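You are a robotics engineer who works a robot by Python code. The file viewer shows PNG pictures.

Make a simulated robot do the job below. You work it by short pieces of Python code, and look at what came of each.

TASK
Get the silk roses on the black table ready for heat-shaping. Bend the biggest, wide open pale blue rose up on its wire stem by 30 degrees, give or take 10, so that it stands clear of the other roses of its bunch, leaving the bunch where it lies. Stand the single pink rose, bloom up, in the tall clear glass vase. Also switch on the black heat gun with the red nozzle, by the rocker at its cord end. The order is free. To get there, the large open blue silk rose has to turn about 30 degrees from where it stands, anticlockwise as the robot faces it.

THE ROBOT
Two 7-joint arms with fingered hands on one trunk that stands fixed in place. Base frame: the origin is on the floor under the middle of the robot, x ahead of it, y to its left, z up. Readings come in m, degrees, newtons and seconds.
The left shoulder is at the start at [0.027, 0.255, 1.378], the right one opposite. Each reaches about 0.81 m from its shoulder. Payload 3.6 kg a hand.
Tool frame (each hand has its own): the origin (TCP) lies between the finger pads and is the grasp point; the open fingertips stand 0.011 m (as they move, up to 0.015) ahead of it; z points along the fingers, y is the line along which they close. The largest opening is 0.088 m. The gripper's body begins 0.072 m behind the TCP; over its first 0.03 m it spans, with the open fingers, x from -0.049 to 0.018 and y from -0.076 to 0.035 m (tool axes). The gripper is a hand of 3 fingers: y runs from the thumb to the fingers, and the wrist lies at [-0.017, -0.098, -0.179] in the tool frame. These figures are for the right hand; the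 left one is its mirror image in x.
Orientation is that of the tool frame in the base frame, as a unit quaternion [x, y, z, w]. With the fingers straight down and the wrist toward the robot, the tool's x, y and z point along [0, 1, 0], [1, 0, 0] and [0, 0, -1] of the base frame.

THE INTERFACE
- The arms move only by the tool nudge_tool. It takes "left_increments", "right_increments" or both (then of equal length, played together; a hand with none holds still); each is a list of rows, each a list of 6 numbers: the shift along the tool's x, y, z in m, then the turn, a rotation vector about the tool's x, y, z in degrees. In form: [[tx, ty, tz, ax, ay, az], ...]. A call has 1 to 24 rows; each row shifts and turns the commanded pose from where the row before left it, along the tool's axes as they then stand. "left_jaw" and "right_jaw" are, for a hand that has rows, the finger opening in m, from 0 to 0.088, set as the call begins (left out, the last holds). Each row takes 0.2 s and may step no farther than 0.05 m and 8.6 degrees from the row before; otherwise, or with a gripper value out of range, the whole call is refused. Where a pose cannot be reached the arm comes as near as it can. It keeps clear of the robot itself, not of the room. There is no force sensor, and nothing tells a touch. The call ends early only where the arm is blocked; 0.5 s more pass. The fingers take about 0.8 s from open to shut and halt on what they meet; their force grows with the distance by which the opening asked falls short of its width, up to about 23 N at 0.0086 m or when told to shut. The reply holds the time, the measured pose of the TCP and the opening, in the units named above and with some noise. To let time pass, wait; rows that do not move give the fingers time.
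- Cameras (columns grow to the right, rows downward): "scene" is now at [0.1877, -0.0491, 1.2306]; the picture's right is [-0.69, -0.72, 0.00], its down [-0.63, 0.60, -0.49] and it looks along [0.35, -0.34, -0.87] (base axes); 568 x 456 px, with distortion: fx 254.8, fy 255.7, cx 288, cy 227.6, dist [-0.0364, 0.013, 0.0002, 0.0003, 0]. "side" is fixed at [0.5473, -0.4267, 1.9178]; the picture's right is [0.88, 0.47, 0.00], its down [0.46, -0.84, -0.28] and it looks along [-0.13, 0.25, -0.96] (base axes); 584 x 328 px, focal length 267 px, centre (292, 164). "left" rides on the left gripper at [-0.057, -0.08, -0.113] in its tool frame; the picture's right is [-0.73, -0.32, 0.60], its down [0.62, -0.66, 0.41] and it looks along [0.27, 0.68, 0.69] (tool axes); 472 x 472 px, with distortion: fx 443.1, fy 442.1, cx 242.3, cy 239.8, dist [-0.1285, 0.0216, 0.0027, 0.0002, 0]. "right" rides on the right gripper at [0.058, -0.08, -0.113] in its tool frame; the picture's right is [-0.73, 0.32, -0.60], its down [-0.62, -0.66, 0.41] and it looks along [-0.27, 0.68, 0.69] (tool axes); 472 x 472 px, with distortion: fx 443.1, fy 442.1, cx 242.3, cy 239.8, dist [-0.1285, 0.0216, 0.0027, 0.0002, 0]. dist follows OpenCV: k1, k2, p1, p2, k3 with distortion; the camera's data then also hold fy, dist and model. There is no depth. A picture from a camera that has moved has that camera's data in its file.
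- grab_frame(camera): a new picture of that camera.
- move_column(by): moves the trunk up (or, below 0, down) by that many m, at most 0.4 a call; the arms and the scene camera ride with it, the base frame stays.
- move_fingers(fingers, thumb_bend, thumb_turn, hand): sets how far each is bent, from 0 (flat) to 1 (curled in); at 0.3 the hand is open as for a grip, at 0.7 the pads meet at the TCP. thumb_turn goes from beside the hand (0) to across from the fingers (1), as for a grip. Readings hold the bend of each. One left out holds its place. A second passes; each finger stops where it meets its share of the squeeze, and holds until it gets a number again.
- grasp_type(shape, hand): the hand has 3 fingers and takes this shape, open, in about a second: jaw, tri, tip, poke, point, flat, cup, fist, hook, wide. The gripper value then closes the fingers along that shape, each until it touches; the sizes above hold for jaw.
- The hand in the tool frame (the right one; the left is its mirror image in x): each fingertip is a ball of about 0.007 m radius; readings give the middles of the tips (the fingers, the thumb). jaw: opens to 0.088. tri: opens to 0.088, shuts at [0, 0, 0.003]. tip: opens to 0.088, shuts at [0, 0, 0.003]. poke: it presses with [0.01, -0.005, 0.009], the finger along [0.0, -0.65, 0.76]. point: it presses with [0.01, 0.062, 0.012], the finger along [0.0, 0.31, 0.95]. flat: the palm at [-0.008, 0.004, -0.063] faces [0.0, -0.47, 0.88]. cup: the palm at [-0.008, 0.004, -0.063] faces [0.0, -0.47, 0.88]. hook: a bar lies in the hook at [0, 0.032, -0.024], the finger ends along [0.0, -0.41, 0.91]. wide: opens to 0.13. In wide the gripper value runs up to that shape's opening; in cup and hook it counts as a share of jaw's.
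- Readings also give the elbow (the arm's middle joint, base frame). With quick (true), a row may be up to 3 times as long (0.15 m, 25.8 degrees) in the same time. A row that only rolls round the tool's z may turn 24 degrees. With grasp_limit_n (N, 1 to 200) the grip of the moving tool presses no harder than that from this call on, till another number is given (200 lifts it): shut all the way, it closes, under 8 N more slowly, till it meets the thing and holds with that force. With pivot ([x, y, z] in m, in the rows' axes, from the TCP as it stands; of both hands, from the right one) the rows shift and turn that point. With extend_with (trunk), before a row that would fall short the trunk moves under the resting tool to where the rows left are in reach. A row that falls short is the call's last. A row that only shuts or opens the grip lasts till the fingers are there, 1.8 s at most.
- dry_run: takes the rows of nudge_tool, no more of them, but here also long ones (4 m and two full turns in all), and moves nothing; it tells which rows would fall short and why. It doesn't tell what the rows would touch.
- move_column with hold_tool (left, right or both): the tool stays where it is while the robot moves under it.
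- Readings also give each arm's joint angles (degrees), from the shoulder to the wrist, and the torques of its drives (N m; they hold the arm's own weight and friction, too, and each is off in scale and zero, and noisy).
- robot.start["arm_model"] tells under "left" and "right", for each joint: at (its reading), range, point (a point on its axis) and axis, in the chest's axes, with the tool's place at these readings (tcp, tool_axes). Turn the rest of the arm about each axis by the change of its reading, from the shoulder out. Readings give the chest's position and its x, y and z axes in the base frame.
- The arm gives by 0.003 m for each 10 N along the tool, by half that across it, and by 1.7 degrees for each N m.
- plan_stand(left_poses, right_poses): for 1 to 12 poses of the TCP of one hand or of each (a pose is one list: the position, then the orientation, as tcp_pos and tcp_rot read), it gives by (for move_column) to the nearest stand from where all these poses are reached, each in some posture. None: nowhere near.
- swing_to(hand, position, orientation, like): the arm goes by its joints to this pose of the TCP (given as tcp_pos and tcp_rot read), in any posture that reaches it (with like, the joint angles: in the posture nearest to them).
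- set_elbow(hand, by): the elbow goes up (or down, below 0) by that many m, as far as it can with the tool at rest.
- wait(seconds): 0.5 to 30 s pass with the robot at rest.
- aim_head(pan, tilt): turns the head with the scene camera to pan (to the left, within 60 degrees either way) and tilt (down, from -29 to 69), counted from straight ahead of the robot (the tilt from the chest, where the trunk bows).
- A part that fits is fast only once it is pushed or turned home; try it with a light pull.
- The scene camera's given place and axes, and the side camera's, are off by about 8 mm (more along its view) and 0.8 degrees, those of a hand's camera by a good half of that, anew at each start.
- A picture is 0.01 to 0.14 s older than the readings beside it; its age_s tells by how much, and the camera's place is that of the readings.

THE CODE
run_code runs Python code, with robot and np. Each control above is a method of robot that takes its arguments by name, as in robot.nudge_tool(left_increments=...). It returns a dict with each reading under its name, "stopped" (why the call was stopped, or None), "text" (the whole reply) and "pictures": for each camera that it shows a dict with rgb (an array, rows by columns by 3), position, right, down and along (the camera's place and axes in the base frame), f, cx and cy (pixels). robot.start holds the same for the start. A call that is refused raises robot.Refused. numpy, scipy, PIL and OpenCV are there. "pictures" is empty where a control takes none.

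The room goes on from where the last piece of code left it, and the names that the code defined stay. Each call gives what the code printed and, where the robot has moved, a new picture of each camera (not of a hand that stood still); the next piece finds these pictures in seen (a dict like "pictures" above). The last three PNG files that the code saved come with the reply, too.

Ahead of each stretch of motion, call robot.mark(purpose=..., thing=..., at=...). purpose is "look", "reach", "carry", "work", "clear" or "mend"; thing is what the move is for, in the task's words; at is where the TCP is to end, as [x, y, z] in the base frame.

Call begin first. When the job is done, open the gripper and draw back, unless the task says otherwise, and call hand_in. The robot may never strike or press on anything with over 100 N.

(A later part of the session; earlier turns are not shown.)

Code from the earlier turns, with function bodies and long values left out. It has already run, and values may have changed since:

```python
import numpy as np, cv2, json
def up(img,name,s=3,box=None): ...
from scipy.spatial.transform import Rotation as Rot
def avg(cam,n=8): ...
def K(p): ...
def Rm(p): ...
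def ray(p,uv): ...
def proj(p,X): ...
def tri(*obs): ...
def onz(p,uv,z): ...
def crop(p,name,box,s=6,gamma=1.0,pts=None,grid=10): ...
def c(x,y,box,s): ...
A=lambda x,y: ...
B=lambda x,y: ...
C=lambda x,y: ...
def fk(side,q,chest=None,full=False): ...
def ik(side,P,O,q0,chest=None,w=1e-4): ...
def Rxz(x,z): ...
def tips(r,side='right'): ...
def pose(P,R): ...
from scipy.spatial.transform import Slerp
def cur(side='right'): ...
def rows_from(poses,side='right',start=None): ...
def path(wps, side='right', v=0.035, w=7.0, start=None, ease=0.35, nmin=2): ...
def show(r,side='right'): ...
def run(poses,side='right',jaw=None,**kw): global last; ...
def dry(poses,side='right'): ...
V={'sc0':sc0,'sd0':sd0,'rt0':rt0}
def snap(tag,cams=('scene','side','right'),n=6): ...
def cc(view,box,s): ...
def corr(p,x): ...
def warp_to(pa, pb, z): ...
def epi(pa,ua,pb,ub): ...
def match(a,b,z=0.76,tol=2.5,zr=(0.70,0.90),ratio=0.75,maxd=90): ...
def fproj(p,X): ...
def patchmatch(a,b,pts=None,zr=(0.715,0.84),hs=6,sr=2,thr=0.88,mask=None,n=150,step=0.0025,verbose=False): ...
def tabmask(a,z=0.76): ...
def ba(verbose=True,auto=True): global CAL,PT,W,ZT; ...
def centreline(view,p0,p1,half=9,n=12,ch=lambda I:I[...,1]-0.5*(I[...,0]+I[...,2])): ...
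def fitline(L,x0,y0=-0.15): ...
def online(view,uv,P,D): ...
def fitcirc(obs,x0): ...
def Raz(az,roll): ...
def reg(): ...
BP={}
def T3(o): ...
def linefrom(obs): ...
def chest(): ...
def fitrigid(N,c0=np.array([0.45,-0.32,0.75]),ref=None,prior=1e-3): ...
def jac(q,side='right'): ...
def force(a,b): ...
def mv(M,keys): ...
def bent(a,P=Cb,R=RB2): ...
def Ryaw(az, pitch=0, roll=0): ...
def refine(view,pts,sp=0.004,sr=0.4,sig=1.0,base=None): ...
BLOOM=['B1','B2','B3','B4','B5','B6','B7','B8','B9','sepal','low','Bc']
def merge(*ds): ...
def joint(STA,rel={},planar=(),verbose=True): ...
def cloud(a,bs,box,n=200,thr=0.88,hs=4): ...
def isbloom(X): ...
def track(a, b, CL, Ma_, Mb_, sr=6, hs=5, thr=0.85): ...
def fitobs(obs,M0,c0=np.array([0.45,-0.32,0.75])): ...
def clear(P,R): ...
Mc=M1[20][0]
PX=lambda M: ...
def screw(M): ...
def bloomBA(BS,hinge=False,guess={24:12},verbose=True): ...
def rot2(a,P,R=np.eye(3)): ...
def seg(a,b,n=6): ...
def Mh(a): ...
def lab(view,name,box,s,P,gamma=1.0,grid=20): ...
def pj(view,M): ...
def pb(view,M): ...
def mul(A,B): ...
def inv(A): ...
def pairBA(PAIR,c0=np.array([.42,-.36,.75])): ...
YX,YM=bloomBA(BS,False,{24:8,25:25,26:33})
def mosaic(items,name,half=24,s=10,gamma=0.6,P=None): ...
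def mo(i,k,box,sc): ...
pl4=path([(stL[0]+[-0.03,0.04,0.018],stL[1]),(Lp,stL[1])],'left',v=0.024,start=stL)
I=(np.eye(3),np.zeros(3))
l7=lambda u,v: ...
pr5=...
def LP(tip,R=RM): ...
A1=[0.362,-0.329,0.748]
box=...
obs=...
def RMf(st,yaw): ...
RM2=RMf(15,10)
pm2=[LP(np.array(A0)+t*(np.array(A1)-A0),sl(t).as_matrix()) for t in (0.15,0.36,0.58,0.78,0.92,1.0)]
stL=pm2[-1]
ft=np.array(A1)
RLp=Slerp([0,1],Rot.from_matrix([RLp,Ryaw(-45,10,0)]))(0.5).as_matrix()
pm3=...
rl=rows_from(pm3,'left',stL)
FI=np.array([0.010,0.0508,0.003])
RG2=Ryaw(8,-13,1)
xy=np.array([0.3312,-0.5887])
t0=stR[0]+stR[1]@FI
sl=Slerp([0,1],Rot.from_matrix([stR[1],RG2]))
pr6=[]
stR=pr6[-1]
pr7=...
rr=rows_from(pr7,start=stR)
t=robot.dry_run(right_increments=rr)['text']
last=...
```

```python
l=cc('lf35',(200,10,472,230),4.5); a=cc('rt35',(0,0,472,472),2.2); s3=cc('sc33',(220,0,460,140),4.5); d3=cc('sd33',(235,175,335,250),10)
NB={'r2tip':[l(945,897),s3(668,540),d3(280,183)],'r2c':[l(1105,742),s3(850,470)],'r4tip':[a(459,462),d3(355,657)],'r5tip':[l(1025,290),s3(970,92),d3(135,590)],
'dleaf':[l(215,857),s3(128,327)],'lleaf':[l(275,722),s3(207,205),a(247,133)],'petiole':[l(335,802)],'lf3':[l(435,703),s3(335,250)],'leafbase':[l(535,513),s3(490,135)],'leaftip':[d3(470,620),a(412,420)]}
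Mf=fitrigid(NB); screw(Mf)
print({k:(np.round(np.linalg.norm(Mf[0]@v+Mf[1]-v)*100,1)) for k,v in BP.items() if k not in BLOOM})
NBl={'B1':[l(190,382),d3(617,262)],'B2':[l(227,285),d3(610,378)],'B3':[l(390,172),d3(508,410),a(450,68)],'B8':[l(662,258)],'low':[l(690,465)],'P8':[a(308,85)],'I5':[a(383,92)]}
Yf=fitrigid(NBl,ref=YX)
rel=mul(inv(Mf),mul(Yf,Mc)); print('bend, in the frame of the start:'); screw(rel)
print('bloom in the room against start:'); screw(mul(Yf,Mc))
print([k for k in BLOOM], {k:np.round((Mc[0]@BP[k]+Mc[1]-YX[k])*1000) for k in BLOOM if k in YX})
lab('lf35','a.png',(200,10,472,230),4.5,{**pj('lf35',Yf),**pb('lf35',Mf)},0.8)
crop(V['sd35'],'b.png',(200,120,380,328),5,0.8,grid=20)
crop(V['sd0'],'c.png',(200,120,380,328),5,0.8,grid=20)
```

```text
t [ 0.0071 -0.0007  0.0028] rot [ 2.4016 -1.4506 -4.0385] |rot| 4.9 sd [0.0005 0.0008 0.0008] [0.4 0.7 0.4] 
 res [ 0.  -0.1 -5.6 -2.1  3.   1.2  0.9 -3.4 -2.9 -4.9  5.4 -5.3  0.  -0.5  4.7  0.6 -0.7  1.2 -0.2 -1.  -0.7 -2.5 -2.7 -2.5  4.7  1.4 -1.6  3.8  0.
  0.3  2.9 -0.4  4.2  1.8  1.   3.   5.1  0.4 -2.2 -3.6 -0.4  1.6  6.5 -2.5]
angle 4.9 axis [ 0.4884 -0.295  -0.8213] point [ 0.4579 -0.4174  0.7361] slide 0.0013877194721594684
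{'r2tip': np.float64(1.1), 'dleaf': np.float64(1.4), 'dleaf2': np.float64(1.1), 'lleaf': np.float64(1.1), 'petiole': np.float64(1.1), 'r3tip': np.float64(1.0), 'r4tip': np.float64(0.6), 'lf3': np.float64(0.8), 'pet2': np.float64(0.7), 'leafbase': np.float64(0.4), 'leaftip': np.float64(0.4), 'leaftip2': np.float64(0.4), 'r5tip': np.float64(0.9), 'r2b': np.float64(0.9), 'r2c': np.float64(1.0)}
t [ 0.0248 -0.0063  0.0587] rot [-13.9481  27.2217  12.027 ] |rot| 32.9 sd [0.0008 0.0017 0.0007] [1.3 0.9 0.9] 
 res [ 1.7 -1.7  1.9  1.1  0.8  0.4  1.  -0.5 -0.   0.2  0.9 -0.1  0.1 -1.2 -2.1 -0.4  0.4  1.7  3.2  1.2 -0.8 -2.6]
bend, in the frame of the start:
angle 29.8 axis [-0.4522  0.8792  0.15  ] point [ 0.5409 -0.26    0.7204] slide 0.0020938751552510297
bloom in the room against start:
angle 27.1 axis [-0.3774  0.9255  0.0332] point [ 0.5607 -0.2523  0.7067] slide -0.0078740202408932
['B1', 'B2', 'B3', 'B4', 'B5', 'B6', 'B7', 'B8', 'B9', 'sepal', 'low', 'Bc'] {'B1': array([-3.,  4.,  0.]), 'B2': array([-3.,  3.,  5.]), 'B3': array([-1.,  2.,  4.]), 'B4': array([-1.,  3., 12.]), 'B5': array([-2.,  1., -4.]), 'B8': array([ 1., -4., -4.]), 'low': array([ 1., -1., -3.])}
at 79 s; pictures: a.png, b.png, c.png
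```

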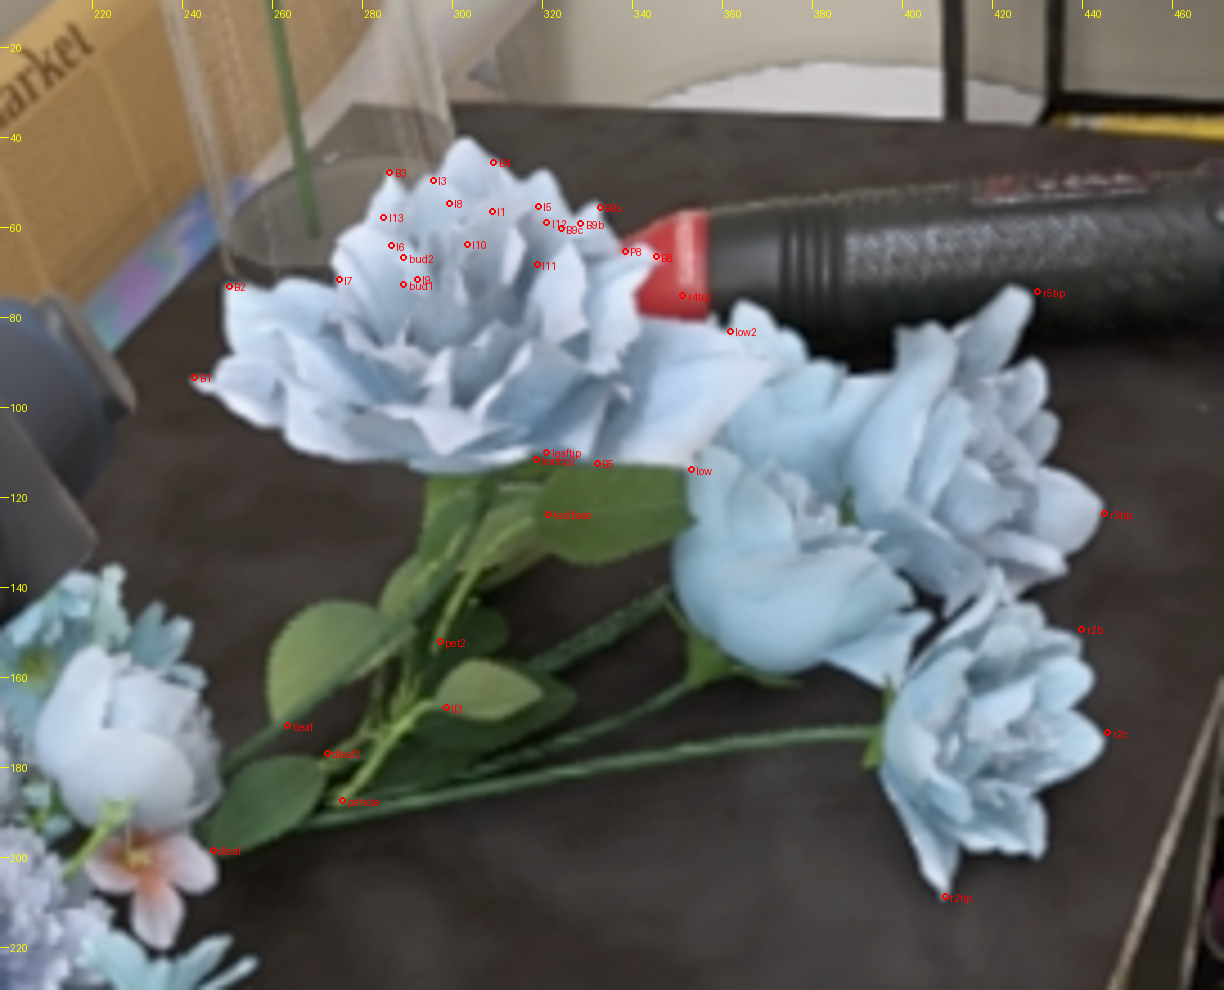

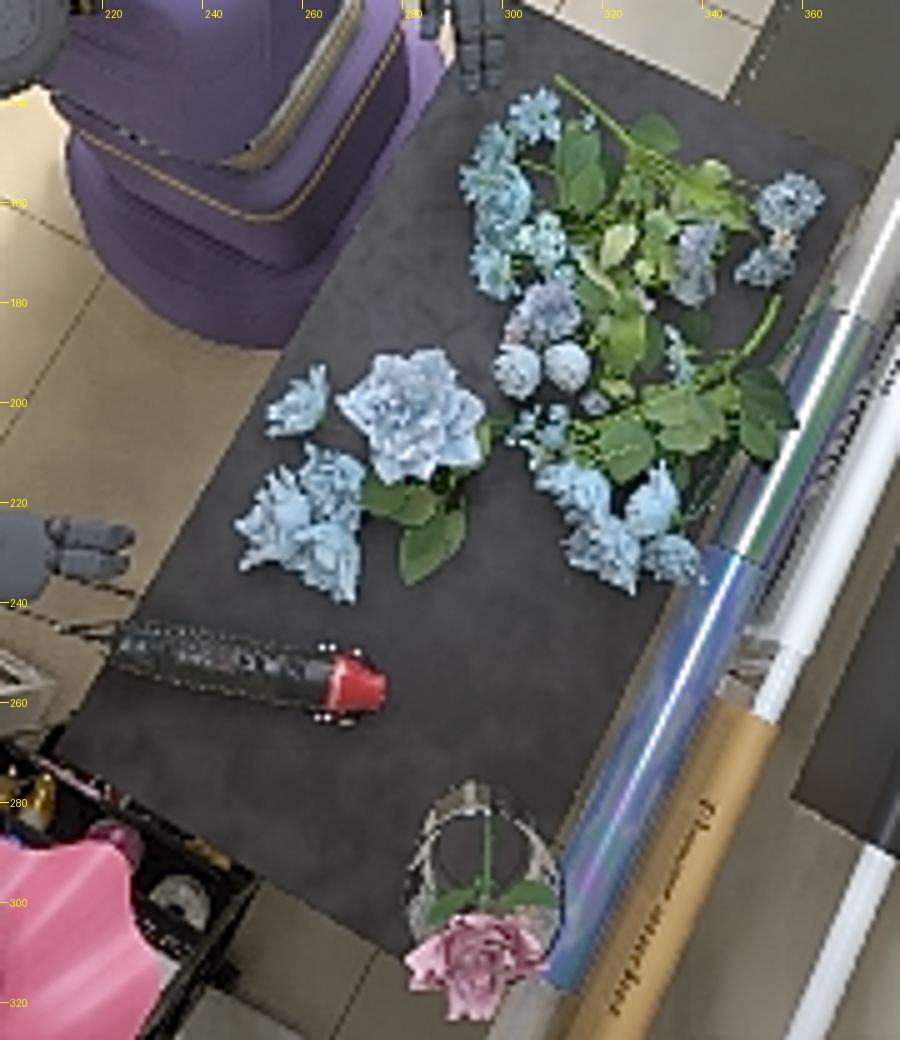

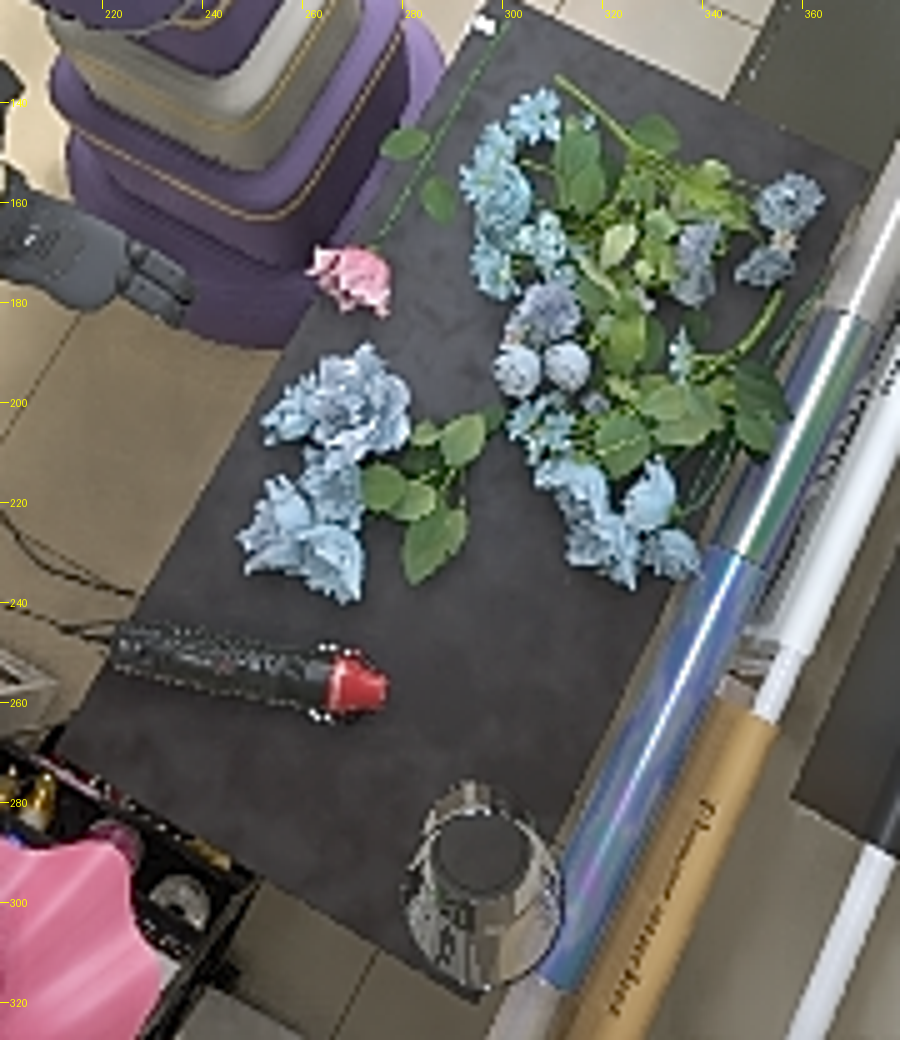

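```python
robot.mark(purpose='clear',thing='bunch of pale blue roses',at=[float(x) for x in pm3[-1][0]])
r=robot.grasp_type(shape='jaw',hand='left'); last=r
print(r['stopped'],r['left_width'],r['right_width'],r['left_bend'],tips(r,'left'))
snap(36,('scene','side','left')); reg()
print(np.abs(V['sd36']['rgb'][185:328,240:320].astype(float)-V['sd35']['rgb'][185:328,240:320]).mean())
crop(V['sd36'],'a.png',(200,120,380,328),5,0.8,grid=20)
crop(V['sc36'],'b.png',(465,0,525,50),12,0.6,grid=10)
crop(V['lf36'],'c.png',(200,10,472,230),3.5,0.8,grid=20)
```

```text
None 0.0841 0.0827 [0.29, 0.32, 0.91] [[ 0.3441 -0.0815  0.9639]
 [ 0.3552 -0.0674  0.9559]
 [ 0.2693 -0.0167  0.9626]]
0.45297202797202796
at 80 s; pictures: scene, left, side, a.png, b.png, c.png
```

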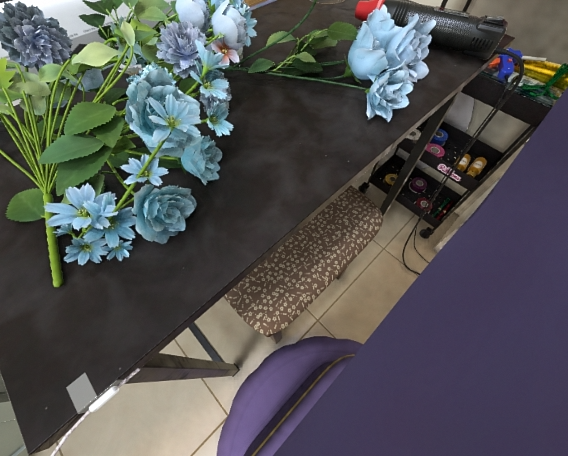

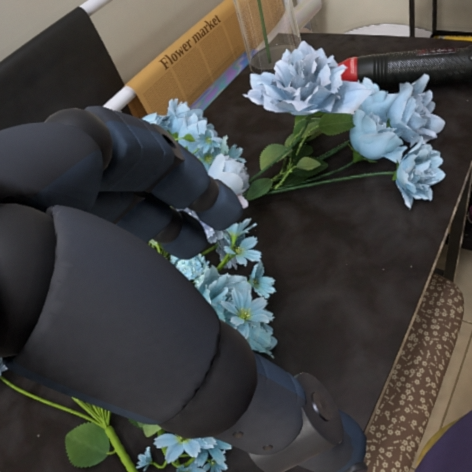

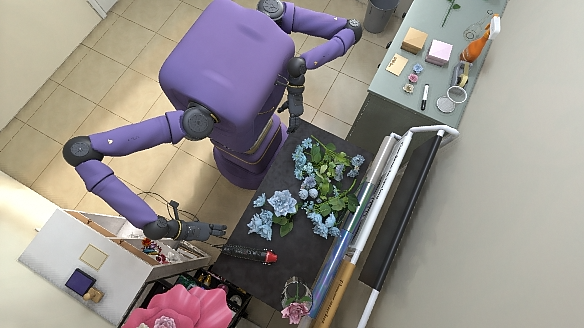

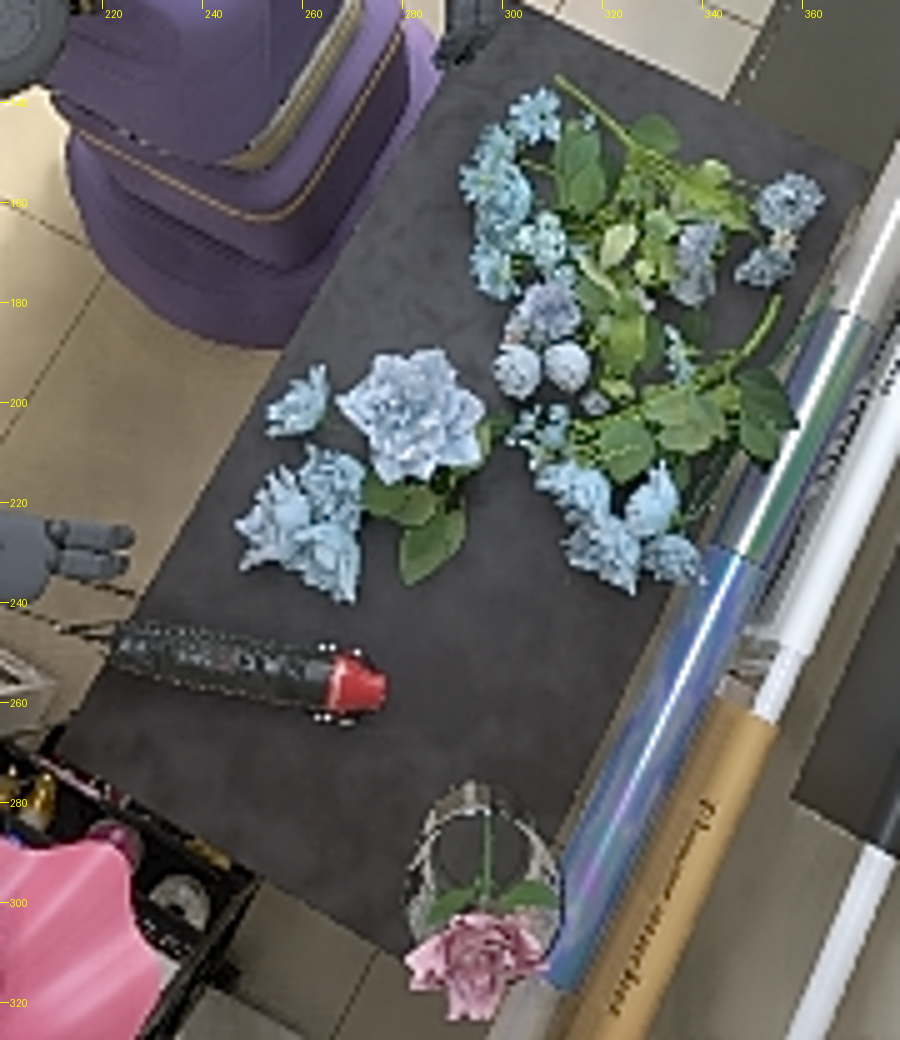

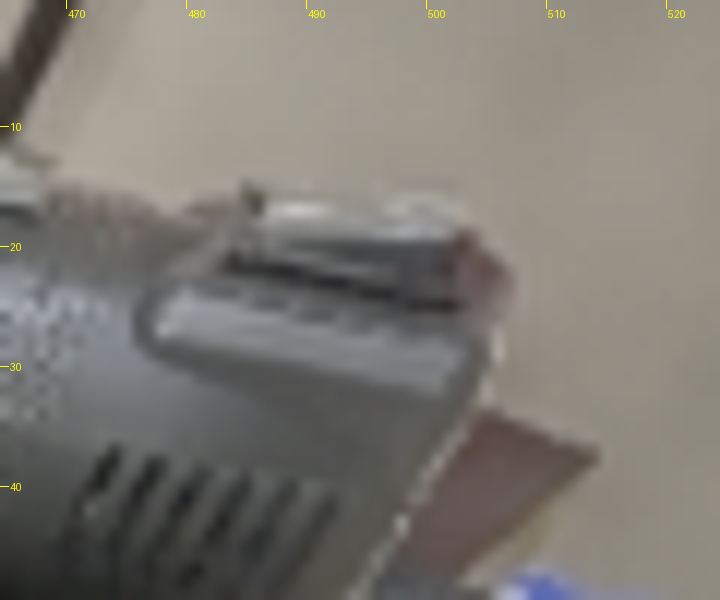

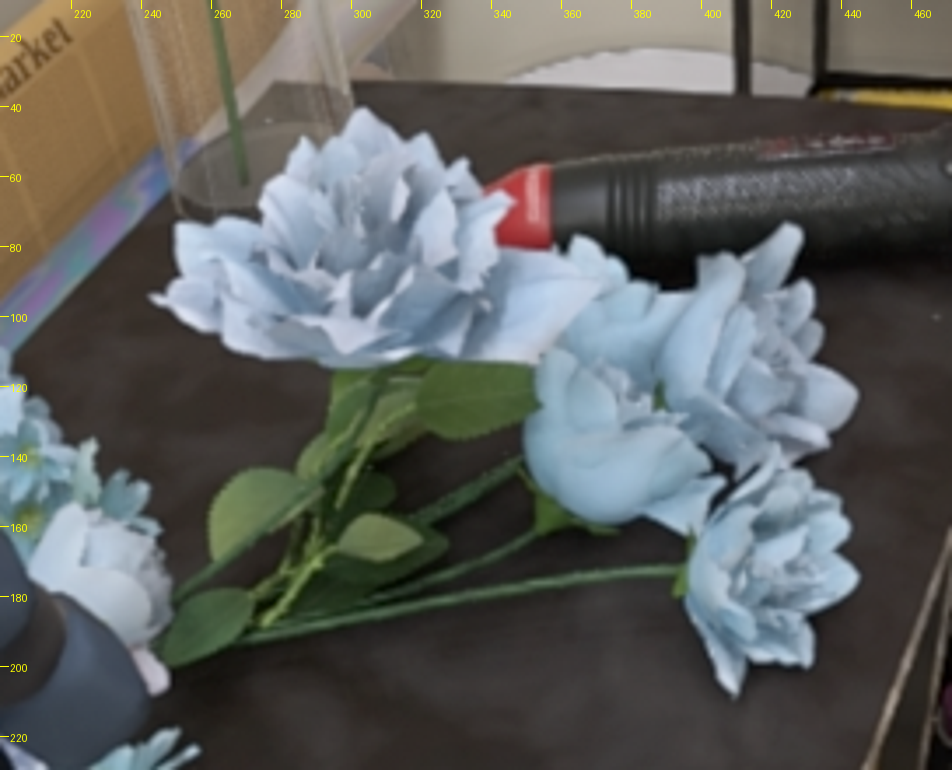

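Request:
hand_in()

```text
Handed in.
```

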